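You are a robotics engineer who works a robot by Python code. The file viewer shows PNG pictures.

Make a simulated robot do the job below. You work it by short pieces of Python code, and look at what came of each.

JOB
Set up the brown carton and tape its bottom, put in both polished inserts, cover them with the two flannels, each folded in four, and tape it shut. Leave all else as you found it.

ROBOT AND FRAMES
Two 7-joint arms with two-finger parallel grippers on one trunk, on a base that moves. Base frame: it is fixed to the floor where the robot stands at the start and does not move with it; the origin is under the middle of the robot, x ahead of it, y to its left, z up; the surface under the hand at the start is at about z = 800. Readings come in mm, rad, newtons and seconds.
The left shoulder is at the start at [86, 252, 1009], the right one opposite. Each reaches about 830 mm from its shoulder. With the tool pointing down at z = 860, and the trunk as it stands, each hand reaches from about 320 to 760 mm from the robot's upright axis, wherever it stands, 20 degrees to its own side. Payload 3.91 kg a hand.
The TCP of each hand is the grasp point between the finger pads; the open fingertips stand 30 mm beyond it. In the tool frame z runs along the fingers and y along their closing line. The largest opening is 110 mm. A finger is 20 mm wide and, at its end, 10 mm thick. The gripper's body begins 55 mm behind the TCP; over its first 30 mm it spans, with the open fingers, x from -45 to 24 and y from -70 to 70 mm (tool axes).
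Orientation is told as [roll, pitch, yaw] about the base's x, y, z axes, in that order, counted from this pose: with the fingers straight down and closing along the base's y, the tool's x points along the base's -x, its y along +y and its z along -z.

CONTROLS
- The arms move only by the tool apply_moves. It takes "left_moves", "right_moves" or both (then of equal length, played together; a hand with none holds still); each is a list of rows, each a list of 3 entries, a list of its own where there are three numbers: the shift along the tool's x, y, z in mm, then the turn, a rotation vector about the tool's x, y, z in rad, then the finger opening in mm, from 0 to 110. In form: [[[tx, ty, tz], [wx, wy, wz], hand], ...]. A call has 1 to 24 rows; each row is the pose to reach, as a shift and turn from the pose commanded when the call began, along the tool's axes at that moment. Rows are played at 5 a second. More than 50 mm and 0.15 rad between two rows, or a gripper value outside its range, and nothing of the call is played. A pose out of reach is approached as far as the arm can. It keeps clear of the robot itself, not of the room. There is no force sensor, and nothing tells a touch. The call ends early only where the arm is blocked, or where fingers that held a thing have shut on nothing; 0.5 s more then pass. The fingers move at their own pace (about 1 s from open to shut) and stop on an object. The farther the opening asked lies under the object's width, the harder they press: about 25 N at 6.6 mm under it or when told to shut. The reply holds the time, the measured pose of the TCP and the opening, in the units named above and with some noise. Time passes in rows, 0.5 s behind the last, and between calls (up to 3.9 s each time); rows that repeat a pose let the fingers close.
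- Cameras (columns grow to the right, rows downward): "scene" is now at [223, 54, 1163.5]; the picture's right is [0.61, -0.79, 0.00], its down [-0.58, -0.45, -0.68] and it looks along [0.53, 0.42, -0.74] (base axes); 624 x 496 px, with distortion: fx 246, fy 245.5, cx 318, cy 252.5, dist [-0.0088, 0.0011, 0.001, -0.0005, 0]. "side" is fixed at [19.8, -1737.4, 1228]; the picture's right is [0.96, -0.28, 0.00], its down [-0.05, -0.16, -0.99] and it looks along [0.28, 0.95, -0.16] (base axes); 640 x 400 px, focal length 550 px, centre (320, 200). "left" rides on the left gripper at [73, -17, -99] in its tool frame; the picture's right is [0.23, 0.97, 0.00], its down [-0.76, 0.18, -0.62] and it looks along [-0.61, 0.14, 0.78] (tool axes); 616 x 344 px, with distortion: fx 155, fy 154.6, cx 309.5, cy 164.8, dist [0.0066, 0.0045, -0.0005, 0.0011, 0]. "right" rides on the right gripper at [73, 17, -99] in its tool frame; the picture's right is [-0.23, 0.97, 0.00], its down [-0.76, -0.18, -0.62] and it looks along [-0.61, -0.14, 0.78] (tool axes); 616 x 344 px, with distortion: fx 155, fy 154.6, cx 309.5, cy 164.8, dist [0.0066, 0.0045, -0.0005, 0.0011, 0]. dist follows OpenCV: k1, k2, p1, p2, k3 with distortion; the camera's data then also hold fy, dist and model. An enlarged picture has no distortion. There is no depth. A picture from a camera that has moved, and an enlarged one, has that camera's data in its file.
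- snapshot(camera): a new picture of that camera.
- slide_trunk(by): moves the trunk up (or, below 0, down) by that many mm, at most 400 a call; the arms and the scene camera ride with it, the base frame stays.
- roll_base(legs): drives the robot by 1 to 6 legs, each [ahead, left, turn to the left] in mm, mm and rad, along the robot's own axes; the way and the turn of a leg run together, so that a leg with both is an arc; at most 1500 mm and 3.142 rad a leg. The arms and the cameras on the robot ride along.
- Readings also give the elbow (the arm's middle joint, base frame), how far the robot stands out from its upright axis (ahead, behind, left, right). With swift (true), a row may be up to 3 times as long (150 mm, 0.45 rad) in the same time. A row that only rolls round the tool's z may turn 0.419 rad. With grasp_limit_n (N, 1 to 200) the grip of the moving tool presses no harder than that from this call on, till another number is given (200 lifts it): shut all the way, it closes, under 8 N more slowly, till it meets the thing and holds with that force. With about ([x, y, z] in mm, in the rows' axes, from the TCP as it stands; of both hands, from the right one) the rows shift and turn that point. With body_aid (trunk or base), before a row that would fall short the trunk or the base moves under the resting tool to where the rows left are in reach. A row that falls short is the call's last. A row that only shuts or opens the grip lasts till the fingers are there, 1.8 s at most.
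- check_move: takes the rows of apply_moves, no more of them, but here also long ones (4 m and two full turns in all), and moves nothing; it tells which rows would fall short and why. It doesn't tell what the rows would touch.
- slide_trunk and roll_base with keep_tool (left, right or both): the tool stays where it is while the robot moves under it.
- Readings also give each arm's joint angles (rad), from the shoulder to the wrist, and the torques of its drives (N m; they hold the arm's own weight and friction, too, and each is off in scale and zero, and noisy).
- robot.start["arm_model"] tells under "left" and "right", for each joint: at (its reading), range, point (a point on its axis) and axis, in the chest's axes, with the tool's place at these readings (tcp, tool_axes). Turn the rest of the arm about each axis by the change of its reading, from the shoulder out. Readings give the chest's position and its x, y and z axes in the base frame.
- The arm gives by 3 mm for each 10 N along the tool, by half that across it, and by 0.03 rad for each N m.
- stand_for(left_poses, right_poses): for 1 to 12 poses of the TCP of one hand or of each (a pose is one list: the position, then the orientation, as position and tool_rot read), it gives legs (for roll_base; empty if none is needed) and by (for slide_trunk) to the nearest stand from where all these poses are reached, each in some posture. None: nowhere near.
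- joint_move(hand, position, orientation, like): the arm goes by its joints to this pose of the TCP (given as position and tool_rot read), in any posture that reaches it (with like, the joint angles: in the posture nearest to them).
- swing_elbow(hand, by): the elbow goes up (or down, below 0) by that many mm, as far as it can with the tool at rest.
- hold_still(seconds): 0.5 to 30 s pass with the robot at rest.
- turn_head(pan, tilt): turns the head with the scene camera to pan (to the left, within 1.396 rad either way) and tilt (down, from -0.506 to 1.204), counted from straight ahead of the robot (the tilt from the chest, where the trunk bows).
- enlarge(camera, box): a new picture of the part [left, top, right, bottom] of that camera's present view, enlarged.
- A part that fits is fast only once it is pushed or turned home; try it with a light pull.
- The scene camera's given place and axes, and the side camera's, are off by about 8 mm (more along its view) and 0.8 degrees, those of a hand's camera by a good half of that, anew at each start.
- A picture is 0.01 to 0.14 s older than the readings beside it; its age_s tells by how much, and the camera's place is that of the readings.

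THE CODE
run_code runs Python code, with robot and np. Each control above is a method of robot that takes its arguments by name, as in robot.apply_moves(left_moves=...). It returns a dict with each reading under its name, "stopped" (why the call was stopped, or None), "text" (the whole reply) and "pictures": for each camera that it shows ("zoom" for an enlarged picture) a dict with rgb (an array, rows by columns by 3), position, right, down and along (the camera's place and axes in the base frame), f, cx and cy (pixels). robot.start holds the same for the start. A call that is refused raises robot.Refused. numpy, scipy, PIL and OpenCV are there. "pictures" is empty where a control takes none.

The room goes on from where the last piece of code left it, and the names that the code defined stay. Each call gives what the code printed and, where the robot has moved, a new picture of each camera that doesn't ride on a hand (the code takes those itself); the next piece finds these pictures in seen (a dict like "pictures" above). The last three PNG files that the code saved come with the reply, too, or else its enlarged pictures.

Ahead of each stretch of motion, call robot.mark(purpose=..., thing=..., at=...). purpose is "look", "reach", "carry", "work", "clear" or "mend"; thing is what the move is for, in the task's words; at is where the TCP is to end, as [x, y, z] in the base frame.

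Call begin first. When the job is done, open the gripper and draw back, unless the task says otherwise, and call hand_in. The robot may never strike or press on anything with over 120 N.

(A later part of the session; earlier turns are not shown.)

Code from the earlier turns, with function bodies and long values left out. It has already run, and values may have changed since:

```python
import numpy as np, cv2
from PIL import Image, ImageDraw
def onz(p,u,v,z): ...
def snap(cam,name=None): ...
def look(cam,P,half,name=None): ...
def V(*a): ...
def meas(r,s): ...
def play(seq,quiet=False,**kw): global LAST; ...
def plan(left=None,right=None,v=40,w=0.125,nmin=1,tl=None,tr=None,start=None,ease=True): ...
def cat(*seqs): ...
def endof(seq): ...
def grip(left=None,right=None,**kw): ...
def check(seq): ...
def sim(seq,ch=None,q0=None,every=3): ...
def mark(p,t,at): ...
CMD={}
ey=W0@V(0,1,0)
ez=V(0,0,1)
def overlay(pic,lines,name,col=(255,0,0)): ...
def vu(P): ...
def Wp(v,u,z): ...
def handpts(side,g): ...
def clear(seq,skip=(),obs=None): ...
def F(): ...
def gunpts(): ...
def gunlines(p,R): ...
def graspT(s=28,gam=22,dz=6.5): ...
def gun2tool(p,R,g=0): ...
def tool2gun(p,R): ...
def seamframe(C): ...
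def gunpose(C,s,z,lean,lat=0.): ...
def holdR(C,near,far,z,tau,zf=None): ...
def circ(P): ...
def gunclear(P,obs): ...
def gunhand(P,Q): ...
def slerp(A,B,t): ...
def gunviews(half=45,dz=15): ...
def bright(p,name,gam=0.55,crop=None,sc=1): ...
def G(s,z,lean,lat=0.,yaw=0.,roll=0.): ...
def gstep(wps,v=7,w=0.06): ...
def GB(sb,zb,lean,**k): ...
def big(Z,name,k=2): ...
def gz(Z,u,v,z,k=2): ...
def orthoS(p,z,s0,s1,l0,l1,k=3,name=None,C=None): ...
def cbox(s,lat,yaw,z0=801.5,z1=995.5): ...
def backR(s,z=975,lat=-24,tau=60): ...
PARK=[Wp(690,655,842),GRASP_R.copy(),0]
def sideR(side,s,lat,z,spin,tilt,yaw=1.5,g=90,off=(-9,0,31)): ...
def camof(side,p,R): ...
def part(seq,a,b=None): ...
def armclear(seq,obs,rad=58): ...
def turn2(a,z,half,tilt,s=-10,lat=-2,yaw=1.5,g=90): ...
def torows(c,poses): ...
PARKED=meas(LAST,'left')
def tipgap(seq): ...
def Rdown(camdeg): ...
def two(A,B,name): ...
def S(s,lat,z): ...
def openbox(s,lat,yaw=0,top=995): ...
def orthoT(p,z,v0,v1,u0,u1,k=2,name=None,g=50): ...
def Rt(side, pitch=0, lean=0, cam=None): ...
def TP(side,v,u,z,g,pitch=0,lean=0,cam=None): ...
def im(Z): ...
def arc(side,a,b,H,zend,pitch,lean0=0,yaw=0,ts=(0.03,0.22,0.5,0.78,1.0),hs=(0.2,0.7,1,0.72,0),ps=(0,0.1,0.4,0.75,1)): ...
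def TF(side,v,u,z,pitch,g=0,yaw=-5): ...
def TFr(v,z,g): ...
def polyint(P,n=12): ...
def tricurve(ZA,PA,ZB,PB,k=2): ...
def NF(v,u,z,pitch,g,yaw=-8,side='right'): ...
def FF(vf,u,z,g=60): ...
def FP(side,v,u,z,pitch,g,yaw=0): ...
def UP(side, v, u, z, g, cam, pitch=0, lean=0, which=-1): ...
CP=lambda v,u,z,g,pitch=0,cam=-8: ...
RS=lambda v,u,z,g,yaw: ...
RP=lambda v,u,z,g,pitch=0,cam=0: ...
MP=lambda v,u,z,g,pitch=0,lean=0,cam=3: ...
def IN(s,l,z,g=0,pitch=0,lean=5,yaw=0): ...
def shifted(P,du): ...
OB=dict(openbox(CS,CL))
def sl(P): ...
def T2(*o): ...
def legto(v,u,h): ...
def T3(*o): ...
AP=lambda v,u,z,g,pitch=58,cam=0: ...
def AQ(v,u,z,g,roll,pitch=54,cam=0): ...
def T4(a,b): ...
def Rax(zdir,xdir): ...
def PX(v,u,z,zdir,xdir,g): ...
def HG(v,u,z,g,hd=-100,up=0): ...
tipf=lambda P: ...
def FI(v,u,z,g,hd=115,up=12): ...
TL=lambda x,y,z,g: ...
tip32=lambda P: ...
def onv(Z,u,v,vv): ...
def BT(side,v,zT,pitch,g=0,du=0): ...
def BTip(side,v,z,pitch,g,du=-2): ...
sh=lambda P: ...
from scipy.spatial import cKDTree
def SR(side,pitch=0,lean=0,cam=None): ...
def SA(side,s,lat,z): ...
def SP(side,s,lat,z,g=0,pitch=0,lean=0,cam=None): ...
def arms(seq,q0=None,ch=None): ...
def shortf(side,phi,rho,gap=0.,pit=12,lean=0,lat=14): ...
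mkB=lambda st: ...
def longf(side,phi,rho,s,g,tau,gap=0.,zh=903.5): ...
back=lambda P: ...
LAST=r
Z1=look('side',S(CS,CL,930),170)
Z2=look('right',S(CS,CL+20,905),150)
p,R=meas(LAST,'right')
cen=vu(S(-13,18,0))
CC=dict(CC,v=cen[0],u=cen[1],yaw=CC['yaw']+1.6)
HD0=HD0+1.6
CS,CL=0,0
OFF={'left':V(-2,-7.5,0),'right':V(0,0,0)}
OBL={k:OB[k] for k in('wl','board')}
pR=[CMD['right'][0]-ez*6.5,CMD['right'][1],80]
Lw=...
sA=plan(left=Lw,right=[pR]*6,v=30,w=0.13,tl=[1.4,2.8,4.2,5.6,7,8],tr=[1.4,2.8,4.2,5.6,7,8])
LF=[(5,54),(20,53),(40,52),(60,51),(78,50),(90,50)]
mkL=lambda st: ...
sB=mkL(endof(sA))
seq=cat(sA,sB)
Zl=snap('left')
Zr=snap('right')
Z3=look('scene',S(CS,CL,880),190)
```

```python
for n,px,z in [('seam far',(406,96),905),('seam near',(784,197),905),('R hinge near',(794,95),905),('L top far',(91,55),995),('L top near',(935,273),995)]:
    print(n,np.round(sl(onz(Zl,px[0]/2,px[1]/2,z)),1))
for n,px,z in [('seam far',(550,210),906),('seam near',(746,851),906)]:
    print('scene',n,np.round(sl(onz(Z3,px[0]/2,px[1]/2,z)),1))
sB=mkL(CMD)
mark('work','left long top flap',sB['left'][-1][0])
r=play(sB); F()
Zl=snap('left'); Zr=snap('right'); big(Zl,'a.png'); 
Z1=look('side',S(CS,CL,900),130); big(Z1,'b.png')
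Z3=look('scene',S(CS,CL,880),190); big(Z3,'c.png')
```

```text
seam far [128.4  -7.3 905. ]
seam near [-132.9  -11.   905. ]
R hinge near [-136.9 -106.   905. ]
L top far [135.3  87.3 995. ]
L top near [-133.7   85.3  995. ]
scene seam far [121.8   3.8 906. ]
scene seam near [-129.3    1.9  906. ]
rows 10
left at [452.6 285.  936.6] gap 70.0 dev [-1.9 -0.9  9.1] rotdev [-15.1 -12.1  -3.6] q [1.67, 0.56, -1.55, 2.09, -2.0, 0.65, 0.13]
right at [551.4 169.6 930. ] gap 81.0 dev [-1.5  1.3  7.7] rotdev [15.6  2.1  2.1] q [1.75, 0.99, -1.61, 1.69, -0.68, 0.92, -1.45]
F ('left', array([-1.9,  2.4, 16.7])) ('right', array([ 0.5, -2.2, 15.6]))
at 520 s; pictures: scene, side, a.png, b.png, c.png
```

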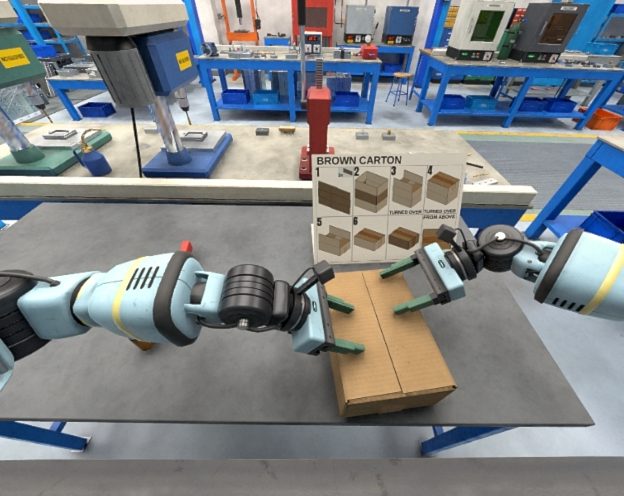

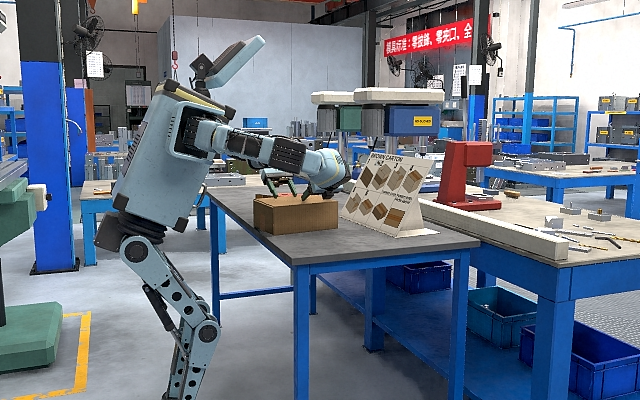

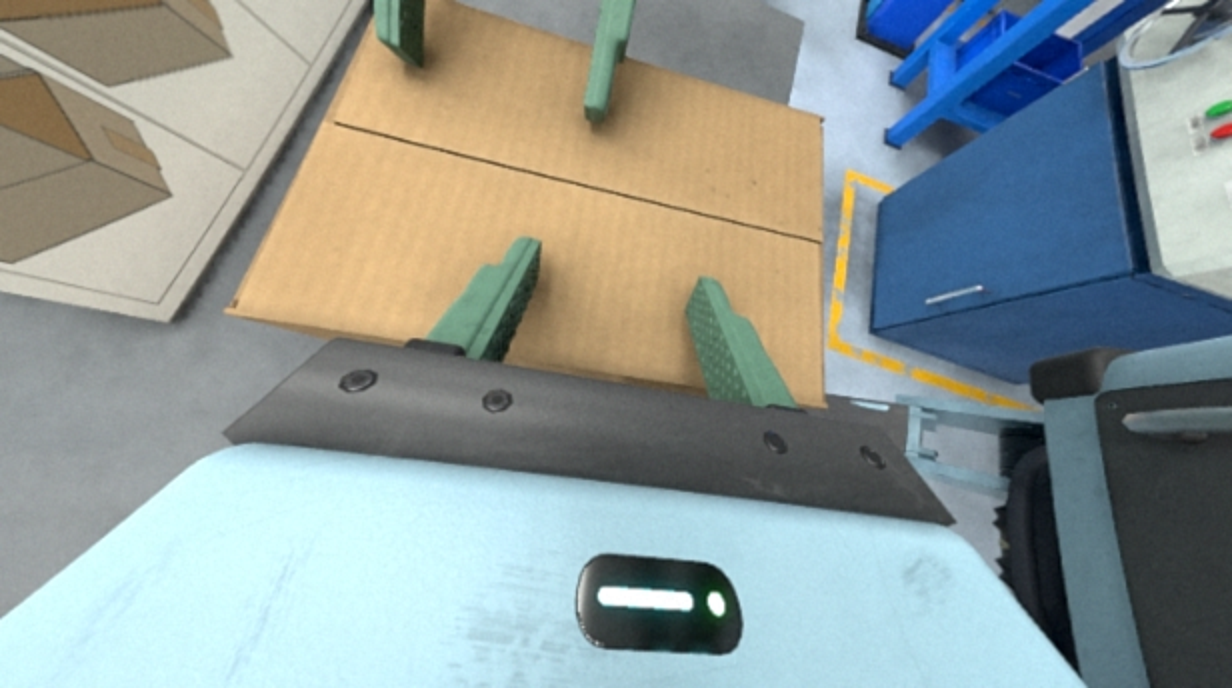

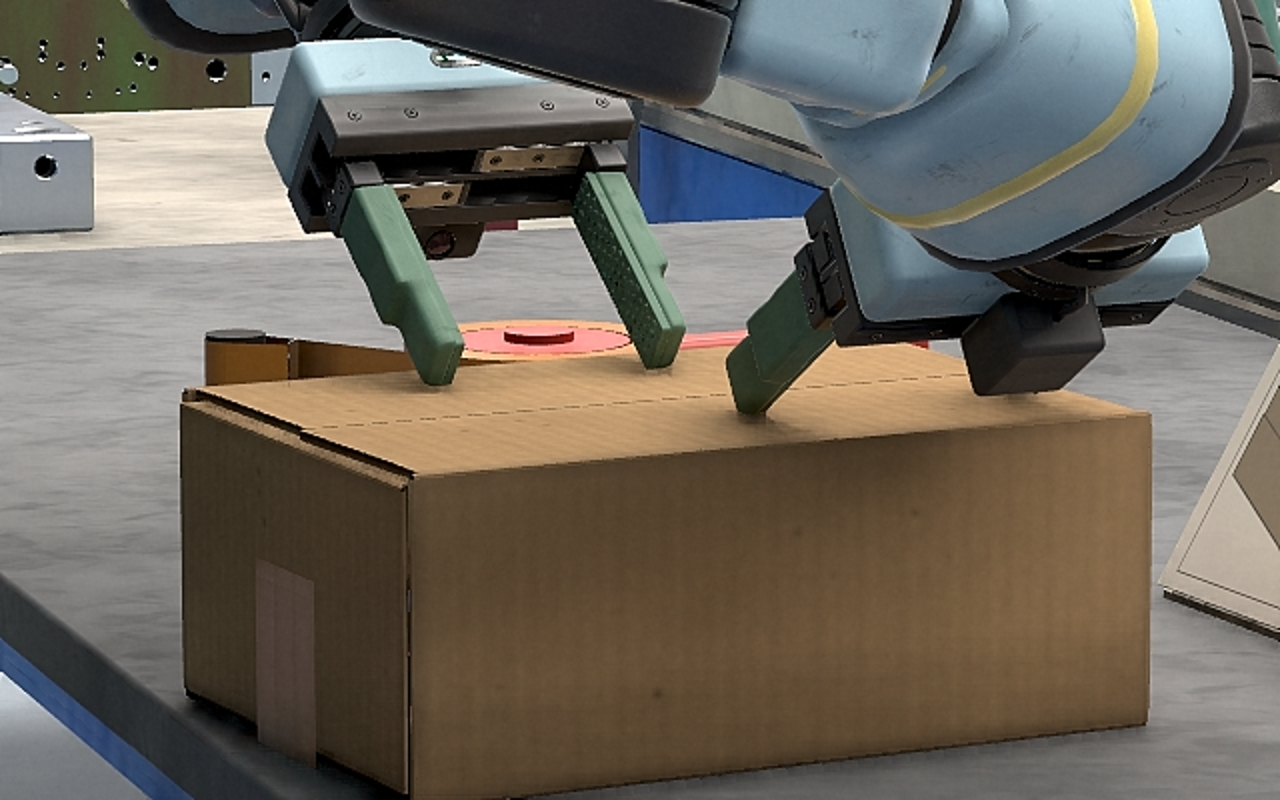

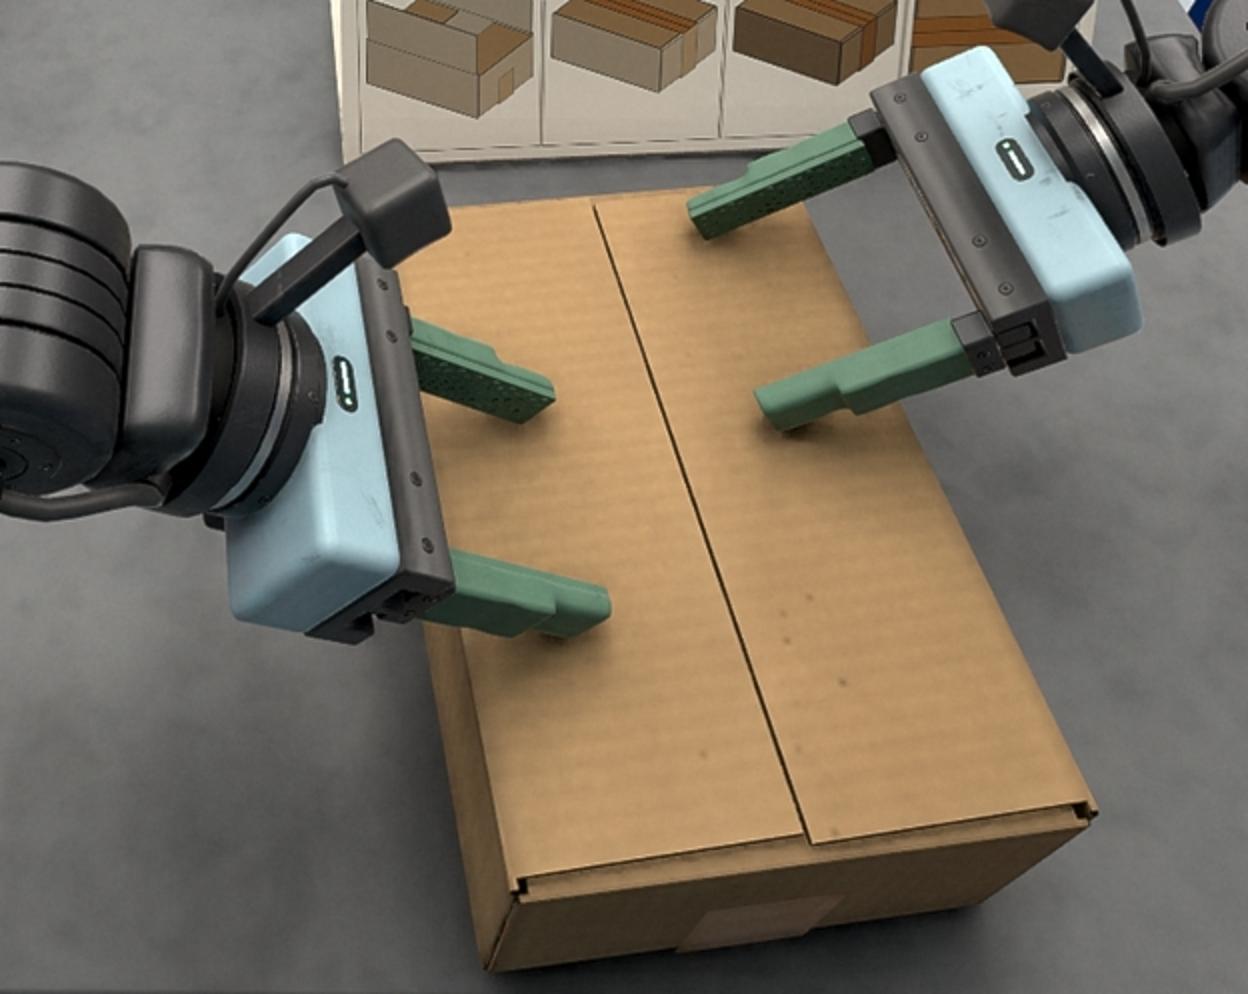

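```python
for s,g in(('left',70),('right',81)):
    p,R=meas(LAST,s)
    for sg in(-1,1): print(s,'finger',np.round(sl(p+R@V(-9,sg*(g/2+5),31.5)),1))
Z2=look('right',S(0,0,905),170); big(Z2,'b.png')
for n,px in [('seam far',(335,123)),('seam near',(822,242)),('R hinge near',(823,118)),('L hinge far',(229,312)),('L hinge near',(826,405))]:
    print('left cam',n,np.round(sl(onz(Zl,px[0]/2,px[1]/2,909.5)),1))
for n,px in [('seam far',(594,203)),('seam near',(810,840)),('NL',(512,880)),('NR',(1090,803))]:
    print('scene',n,np.round(sl(onz(Z3,px[0]/2,px[1]/2,906)),1))
big(Zr,'a.png')
```

```text
left finger [ 26.1  31.  910.8]
left finger [-53.9  31.2 910.1]
right finger [ 11.1 -60.5 906. ]
right finger [102.1 -62.8 906.1]
left cam seam far [126.  -22.8 909.5]
left cam seam near [-130.4  -26.3  909.5]
left cam R hinge near [-133.7 -120.6  909.5]
left cam L hinge far [129.9  70.6 909.5]
left cam L hinge near [-129.4   68.1  909.5]
scene seam far [124.2 -17.  906. ]
scene seam near [-128.4  -18.9  906. ]
scene NL [-127.6   73.   906. ]
scene NR [-129.4 -108.8  906. ]
at 520 s; pictures: b.png, a.png
```

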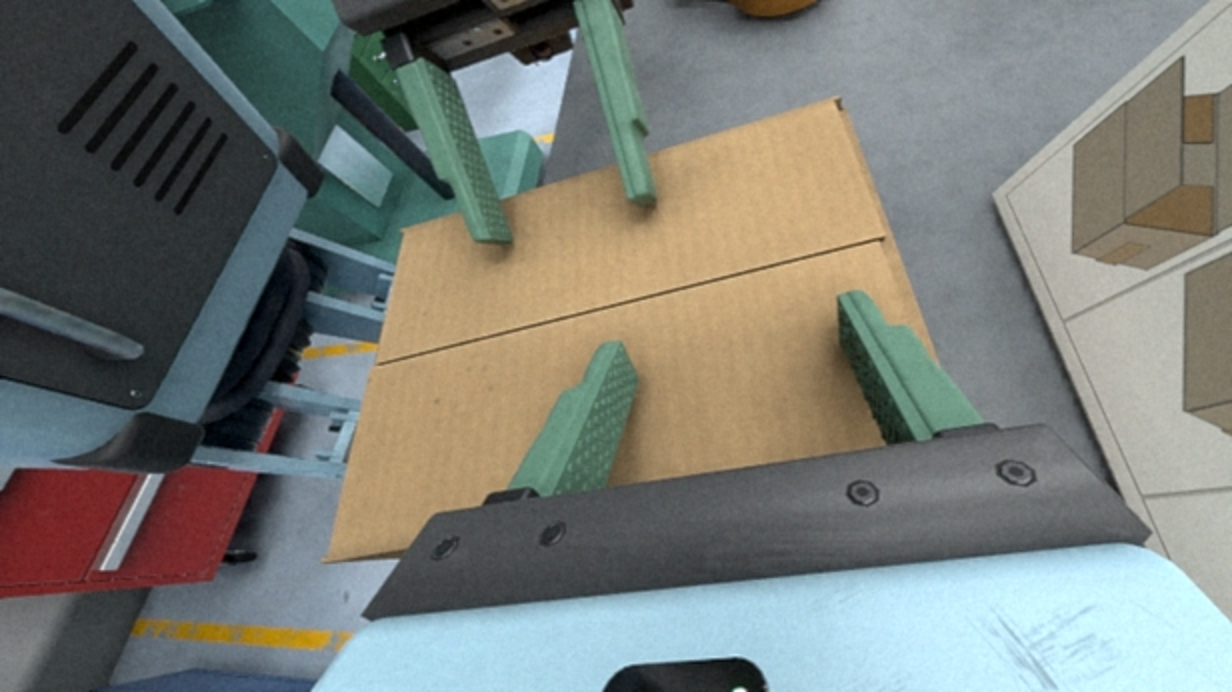

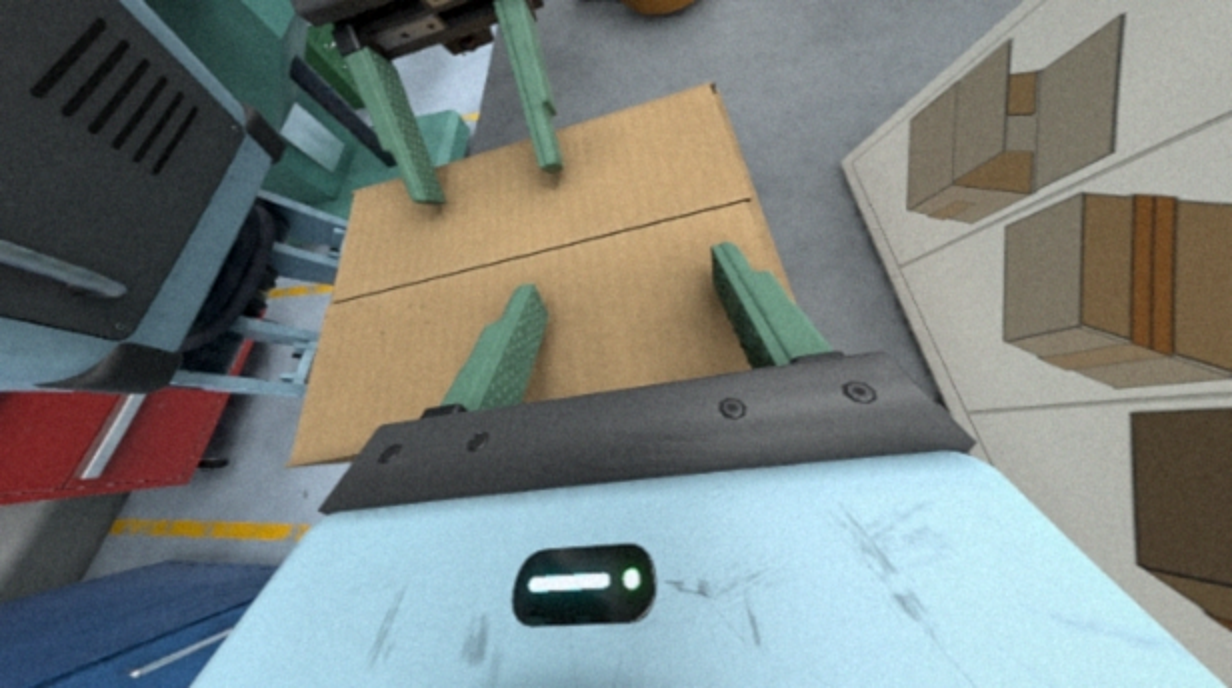

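```python
a=sl(onz(Z2,377/2,364/2,906)); b=sl(onz(Z2,884/2,238/2,906)); print(a,b)
yw=np.degrees(np.arctan2(b[1]-a[1],b[0]-a[0])); print(yw)
cen=vu(S(-1.5,-19.5,0)); CC=dict(CC,v=cen[0],u=cen[1],yaw=CC['yaw']+0.6); c,d,l=seamframe(CC); HD0=HD0+0.6
OFF={'left':V(0,-5,3.5),'right':V(0,0,0)}; print(CC)
TOPR=906.; TOPL=909.5
def gunhand(P,Pr):
    Bp=np.concatenate(list(handpts('right',Pr[2]).values()))@Pr[1].T+Pr[0]; T=cKDTree(Bp); pg_,Rg=tool2gun(P[0],P[1]); o={}
    for k,X in gunpts().items(): o[k]=round(float(T.query(X@Rg.T+pg_)[0].min()))
    o['lefthand']=round(float(T.query(np.concatenate(list(handpts('left',24).values()))@P[1].T+P[0])[0].min())); return o
kw2=dict(lat=-5,yaw=0)
for near,far in[((13,-44),(107,30)),((14,-50),(108,24))]:
    H=holdR(CC,near,far,TOPR,55); print(near,far,round(H[2],1))
    for s_ in(-60,-30,0,20,40): print('  ',s_,gunhand(G(s_,TOPL+9.5,-8,**kw2),H))
    print('  left now',round(float(cKDTree(np.concatenate(list(handpts('right',110).values()))@H[1].T+H[0]).query(np.concatenate(list(handpts('left',70).values()))@CMD['left'][1].T+CMD['left'][0])[0].min())))
p,R=CMD['right'][:2]
for sg in(-1,1): print('cmd finger',np.round(sl(p+R@V(-9,sg*45,31)),1))
```

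```text
[-120.8  -21.6  906. ] [128.8 -20.6 906. ]
0.21722846493947623
{'v': np.float64(499.86766482220247), 'u': np.float64(171.3736878785433), 'yaw': np.float64(98.11507962928384), 'zh': 990.0, 'hl': 130.5, 'hw': 91.0}
(13, -44) (107, 30) 109.6
   -60 {'roller': 51, 'roll': 71, 'blade': 82, 'handle': 47, 'lefthand': 38}
   -30 {'roller': 22, 'roll': 47, 'blade': 53, 'handle': 23, 'lefthand': 17}
   0 {'roller': 1, 'roll': 19, 'blade': 28, 'handle': 7, 'lefthand': 7}
   20 {'roller': 2, 'roll': 4, 'blade': 20, 'handle': 2, 'lefthand': 3}
   40 {'roller': 14, 'roll': 3, 'blade': 16, 'handle': 2, 'lefthand': 3}
  left now 63
(14, -50) (108, 24) 109.6
   -60 {'roller': 54, 'roll': 73, 'blade': 83, 'handle': 50, 'lefthand': 40}
   -30 {'roller': 26, 'roll': 48, 'blade': 55, 'handle': 28, 'lefthand': 19}
   0 {'roller': 7, 'roll': 20, 'blade': 31, 'handle': 10, 'lefthand': 10}
   20 {'roller': 8, 'roll': 6, 'blade': 23, 'handle': 5, 'lefthand': 2}
   40 {'roller': 18, 'roll': 4, 'blade': 21, 'handle': 4, 'lefthand': 2}
  left now 64
cmd finger [ 13.8 -43.5 898.3]
cmd finger [103.7 -46.9 898.3]
at 520 s; pictures: none, as the robot has not moved
```

```python
def hR(ang,near,z,tau,span,dz=0):
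    a=np.radians(ang); return holdR(CC,near,(near[0]+span*np.cos(a),near[1]+span*np.sin(a)),z,tau,z+dz)
W=[hR(4,(14,-44),898.3,58,94,6),hR(18,(14,-46),898.3,57,106,8),hR(33,(14,-49),898,56,117,6),hR(38.2,(14,-50),897.2,56,119.5,0)]
seq=plan(right=W,v=14,w=0.1); seq['left']=[CMD['left']]*len(seq['right'])
BOX={'box':(S(0,0,853.5),np.array([d,l,ez]).T,V(131,91,52)),'board':OB['board']}
clear(seq,obs=BOX); armclear({'right':seq['right']},BOX,58); sim({'right':seq['right']},every=20); check({'right':seq['right']})
mark('work','long top flaps',W[-1][0])
r=play(seq); F()
Z1=look('side',S(0,0,900),130); big(Z1,'b.png')
Z3=look('scene',S(0,0,880),190); big(Z3,'c.png')
Zg=look('scene',Wp(620,640,830),190); big(Zg,'a.png')
```

```text
right {'box/f': (-9, 8), 'box/body': (12, 8)}
left {'box/f': (-4, 0)}
hand-hand 64 8
right arm {'box': (35, 8)}
right 0 p [554. 170. 924.] err 0 0.00 [1.71, 0.97, -1.56, 1.65, -0.72, 0.97, -1.48] elbow [ 363. -183. 1095.] wrist [ 590.   13. 1024.]
right 8 p [559. 208. 922.] err 0 0.00 [1.7, 0.55, -1.43, 1.16, -0.84, 1.66, -1.78] elbow [ 434.  -66. 1071.] wrist [ 683.  111. 1028.]
right 9 every row is in reach
rows 9
left at [452.9 285.5 936.5] gap 70.0 dev [-1.6 -0.4  9. ] rotdev [-14.9 -13.3  -2. ] q [1.67, 0.56, -1.55, 2.09, -2.0, 0.65, 0.13]
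right at [558.2 209.4 930.6] gap 109.5 dev [-1.1  1.   8.6] rotdev [ 7.2  9.1 -0.3] q [1.81, 0.56, -1.62, 1.17, -0.7, 1.61, -1.83]
F ('left', array([-0.7,  1.4, 15.8])) ('right', array([ 1.3, -1.4, 14.4]))
at 523 s; pictures: scene, side, b.png, c.png, a.png
```

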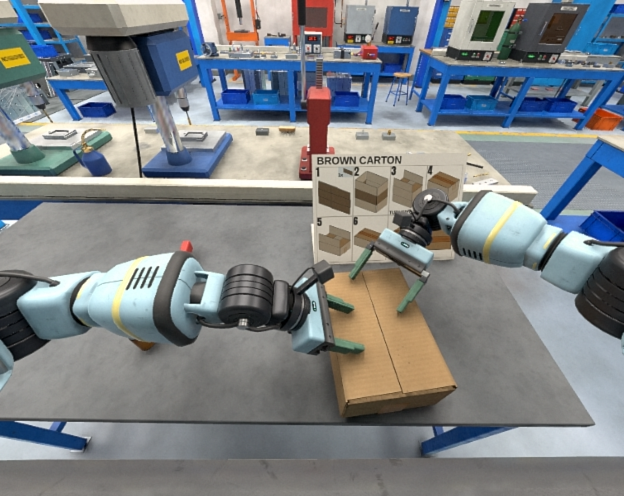

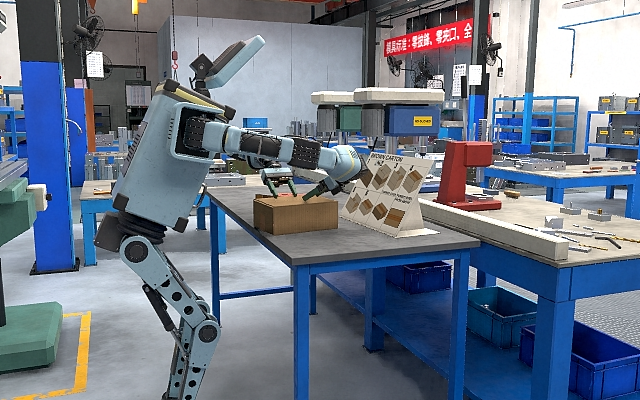

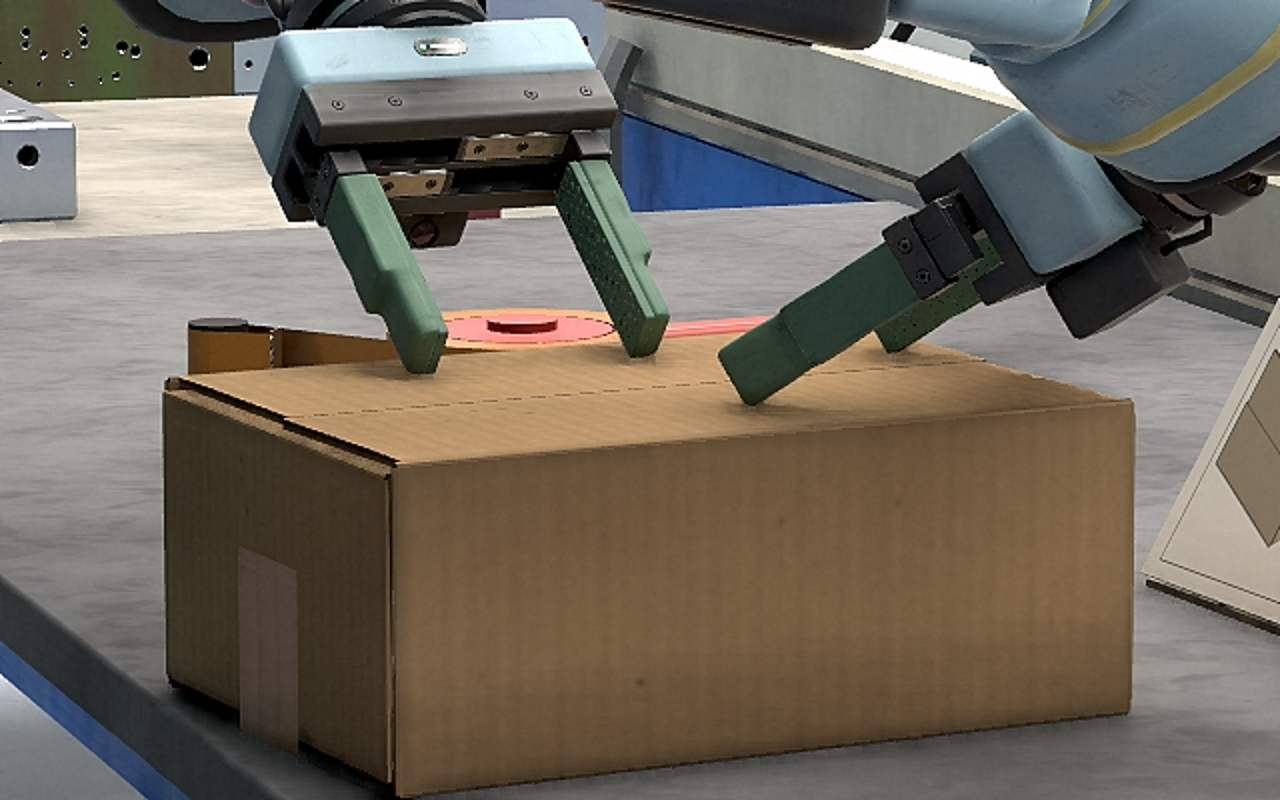

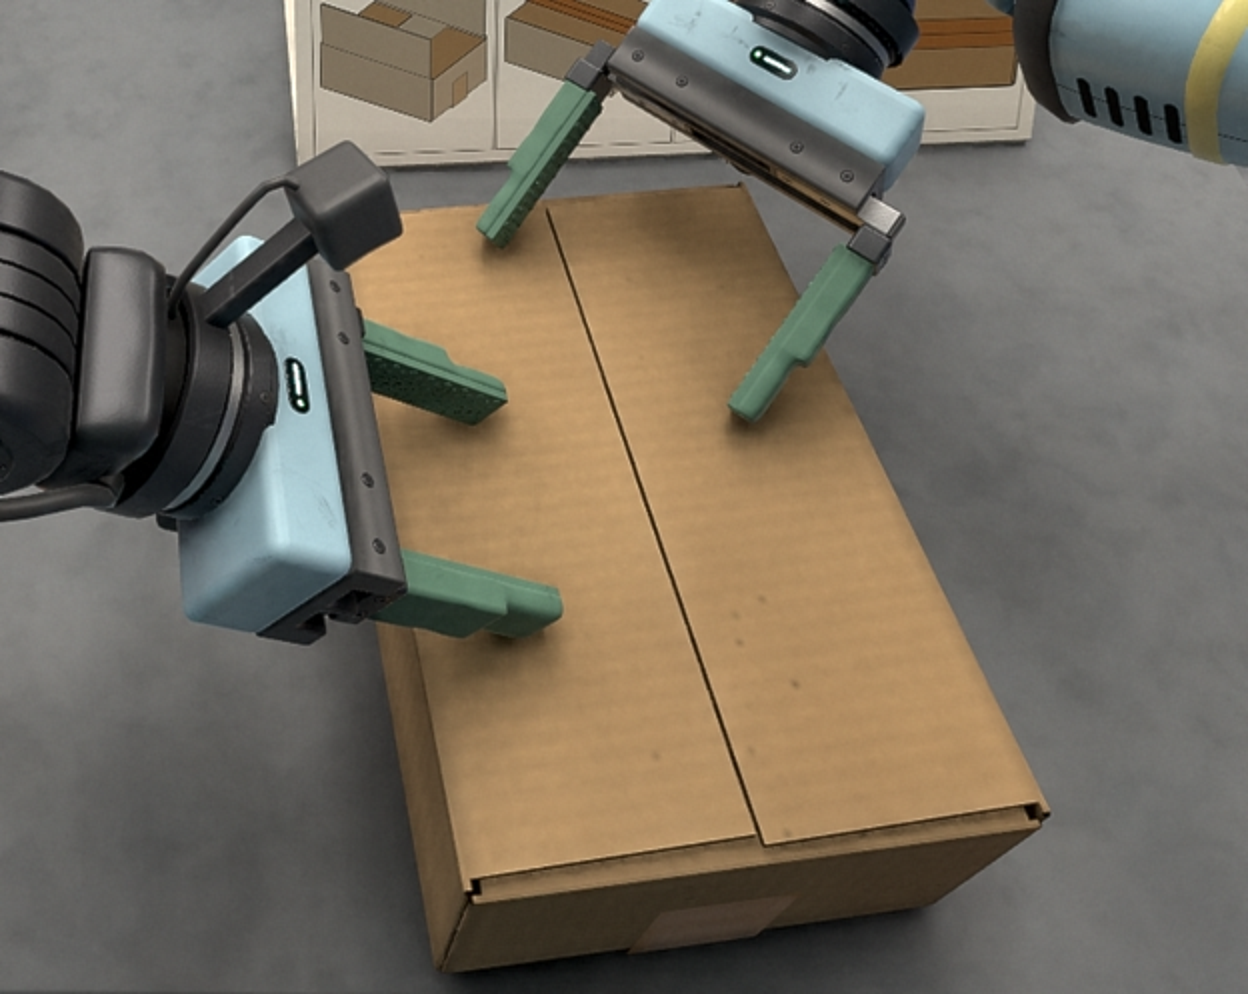

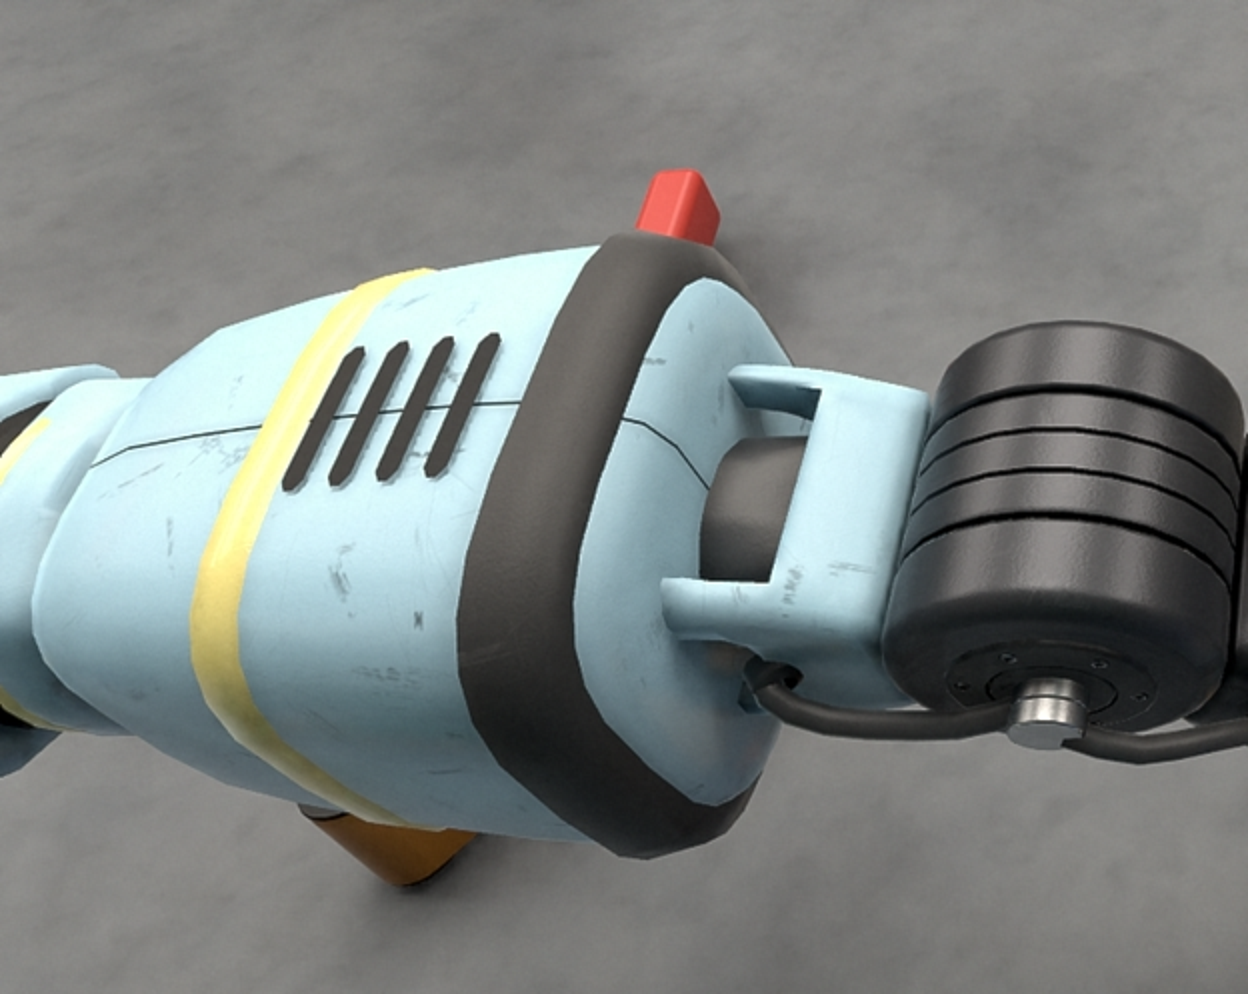

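```python
PKp,PKR=PARK[0],PARK[1]
pre=[PKp-PKR[:,2]*70,PKR,56]
P0=CMD['left']
Lw=[[P0[0]+ez*22+l*4,P0[1],70],SP('left',0,110,965,66,3,-42,-80),TP('left',600,480,985,60,10,-15,-35),[PKp-PKR[:,2]*115+ey*-25,PKR,56],pre]
seq=plan(left=Lw,v=40,w=0.14,tl=[1.3,3.2,7.5,11.5,13]); seq['right']=[CMD['right']]*len(seq['left'])
clear(seq,obs=BOX); arms(seq); sim({'left':seq['left']},every=4); check({'left':seq['left']})
print(np.round(vu(tip32(pre))), np.round(vu(PKR[:,0]+Wp(0,0,0)),2))
```

```text
left {'box/f': (18, 0)}
right {'box/f': (-9, 0), 'box/body': (12, 0)}
hand-hand 69 0
arm-arm (82, 0, 'hand', 'hand')
left 0 p [453. 290. 950.] err 0 0.00 [1.69, 0.57, -1.51, 2.1, -1.95, 0.7, 0.12] elbow [ 344.  735. 1065.] wrist [ 420.  436. 1067.]
left 4 p [ 471.  407. 1003.] err 0 0.00 [1.86, 0.76, -1.38, 2.16, -1.68, 1.14, 0.37] elbow [ 317.  785. 1124.] wrist [ 431.  501. 1164.]
left 8 p [ 543.  541. 1016.] err 0 0.00 [1.96, 0.85, -1.39, 1.87, -1.56, 1.4, 0.41] elbow [ 295.  808. 1150.] wrist [ 506.  587. 1196.]
left 12 p [578. 635. 990.] err 0 0.00 [1.95, 0.91, -1.45, 1.74, -1.74, 1.44, 0.74] elbow [ 279.  820. 1147.] wrist [ 529.  641. 1173.]
left 16 p [605. 715. 910.] err 0 0.00 [1.82, 0.93, -1.49, 1.52, -1.85, 1.31, 0.76] elbow [ 273.  822. 1118.] wrist [ 557.  704. 1093.]
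left 17 every row is in reach
[680. 654. 878.] [1.  0.1 0.3]
at 523 s; pictures: scene, side
```

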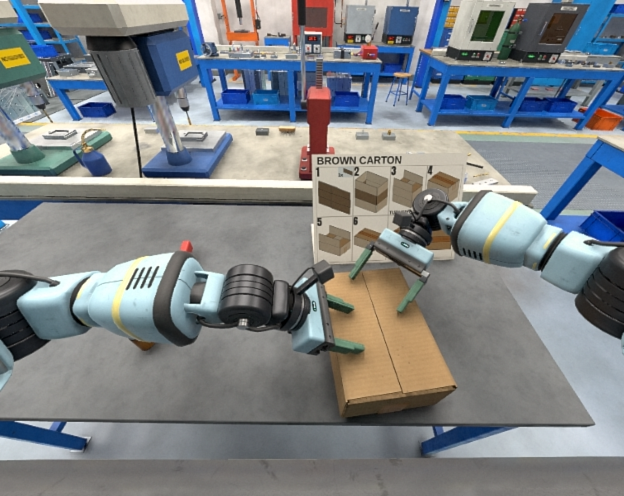

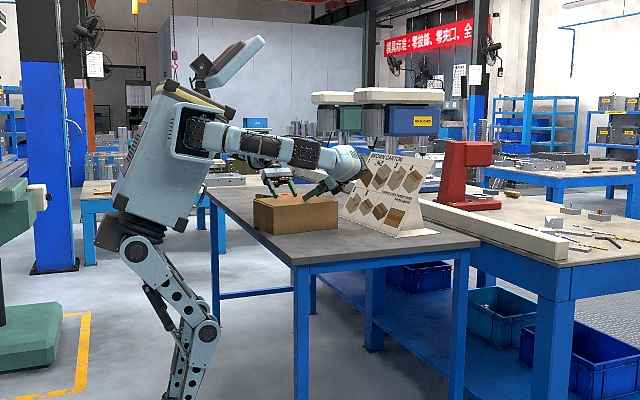

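```python
mark('reach','tape gun',PKp)
r=play(seq,grasp_limit_n=200); F()
gpk,gRk=tool2gun(*PARKED)
Zl=snap('left'); big(Zl,'a.png'); I=overlay(Zl,gunlines(gpk,gRk),'a.png'); Image.open('a.png').resize((1232,688),Image.BICUBIC).save('a.png')
Zg=look('scene',gpk+V(90,60,0),170); overlay(Zg,gunlines(gpk,gRk),'b.png'); Image.open('b.png').resize((1248,994),Image.BICUBIC).save('b.png')
Z1=look('side',S(0,0,900),130); big(Z1,'c.png')
```

```text
rows 17
left at [604.1 715.  910.5] gap 57.2 dev [-1.  -0.1  0.9] rotdev [ 0.2 -1.  -0. ] q [1.93, 0.93, -1.64, 1.53, -1.8, 1.24, 0.78]
right at [558.8 209.4 930.6] gap 109.5 dev [-0.5  1.   8.6] rotdev [7.2 9.1 1.7] q [1.81, 0.55, -1.62, 1.17, -0.7, 1.61, -1.83]
F ('left', array([-0.7,  0. , -0. ])) ('right', array([ 0.8, -1.2, 15.2]))
at 527 s; pictures: scene, side, a.png, b.png, c.png
```

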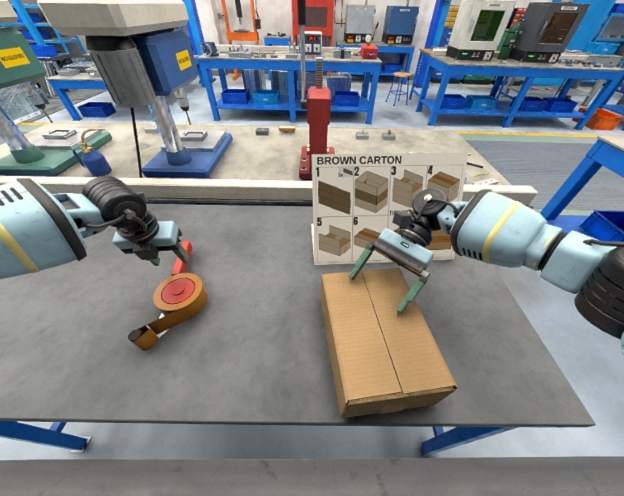

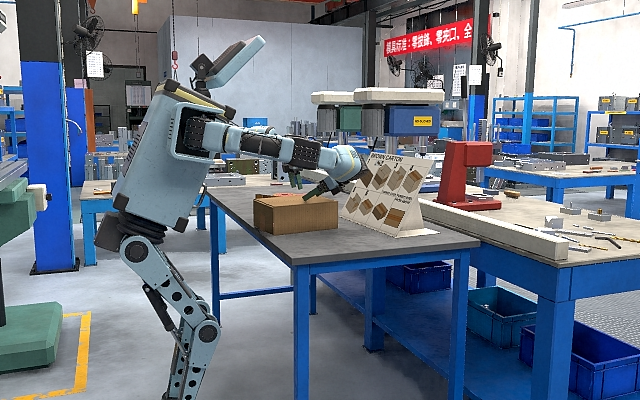

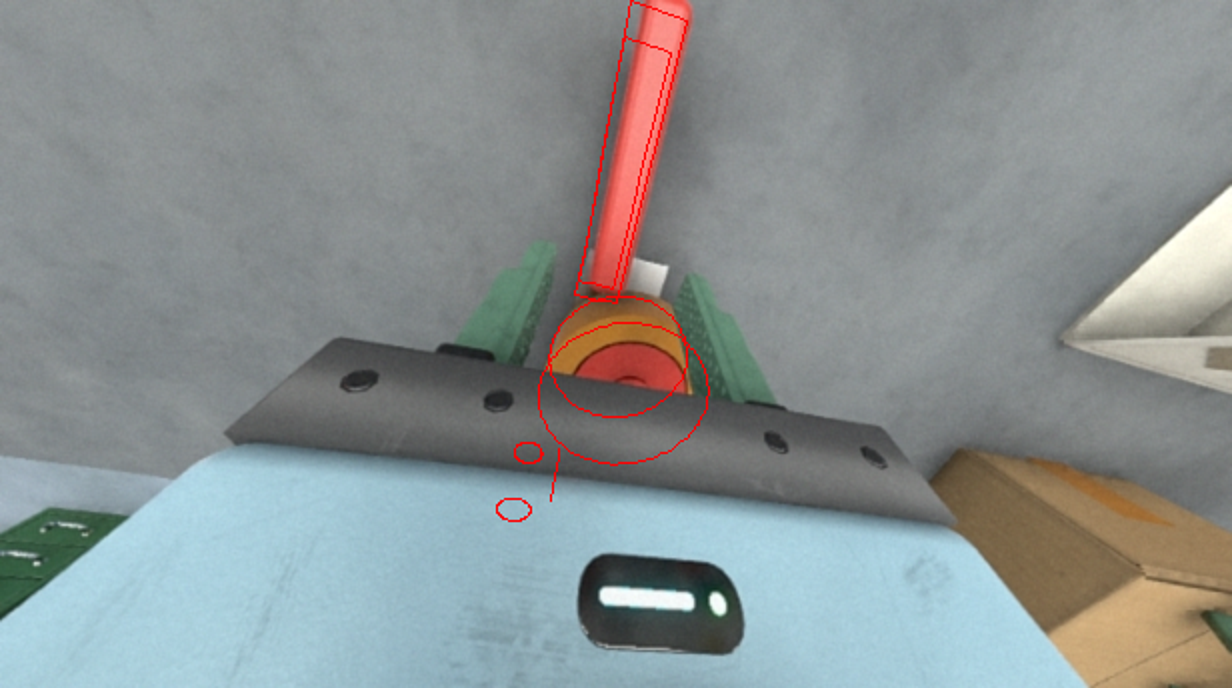

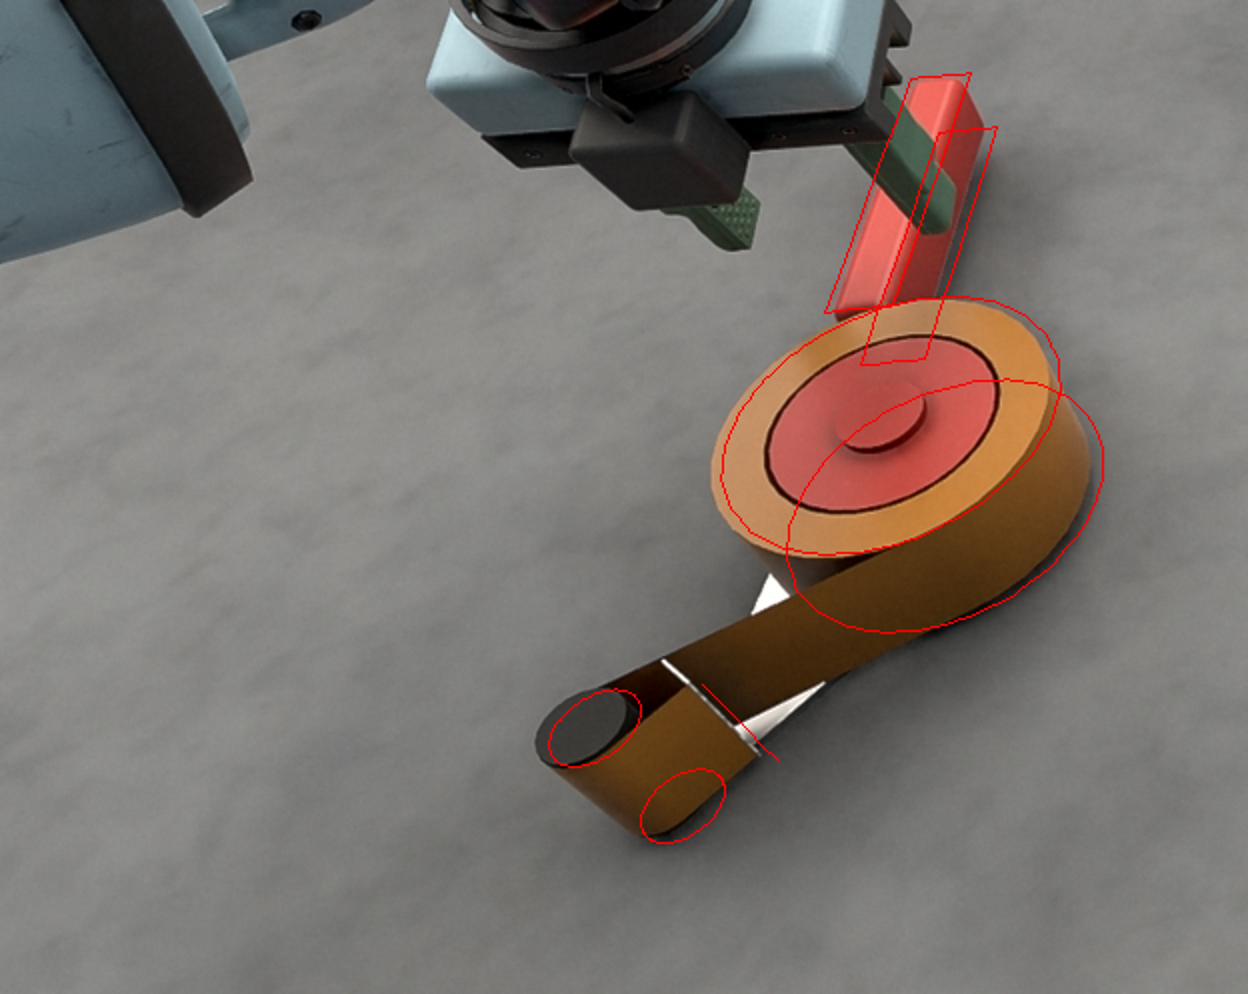

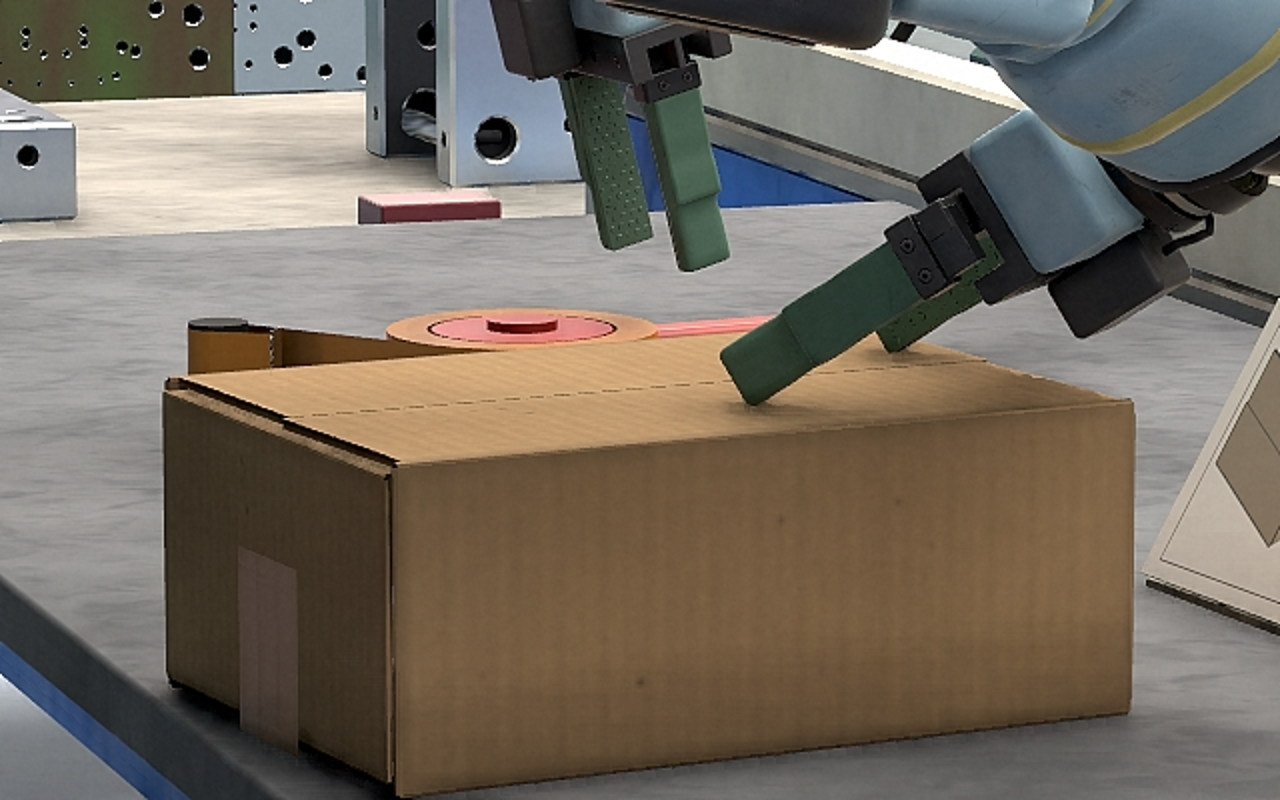

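```python
GP2=PKp-ey*2
seq=plan(left=[[GP2-PKR[:,2]*30,PKR,50],[GP2,PKR,44]],v=22); seq['right']=[CMD['right']]*len(seq['left'])
r=play(seq,quiet=True); r=grip(left=0,right=None); F()
gp_,gR_=tool2gun(*meas(LAST,'left'))
Zg=look('scene',gp_+V(90,60,0),150); overlay(Zg,gunlines(gp_,gR_),'b.png'); Image.open('b.png').resize((1248,994),Image.BICUBIC).save('b.png')
Zl=snap('left'); overlay(Zl,gunlines(gp_,gR_),'a.png'); Image.open('a.png').resize((1232,688),Image.BICUBIC).save('a.png')
```

```text
rows 1
left at [621.9 717.2 842.9] gap 22.0 dev [-1.1 -0.   0.9] rotdev [-0.2 -3.1  1.7] q [1.81, 0.85, -1.65, 1.38, -1.84, 1.11, 0.74]
right at [558.8 209.3 930.6] gap 109.5 dev [-0.5  0.9  8.6] rotdev [7.2 9.1 1.7] q [1.81, 0.55, -1.62, 1.17, -0.7, 1.61, -1.83]
F ('left', array([ 1.2,  0.5, -2.1])) ('right', array([ 0.5, -0.6, 14.9]))
at 529 s; pictures: scene, side, b.png, a.png
```

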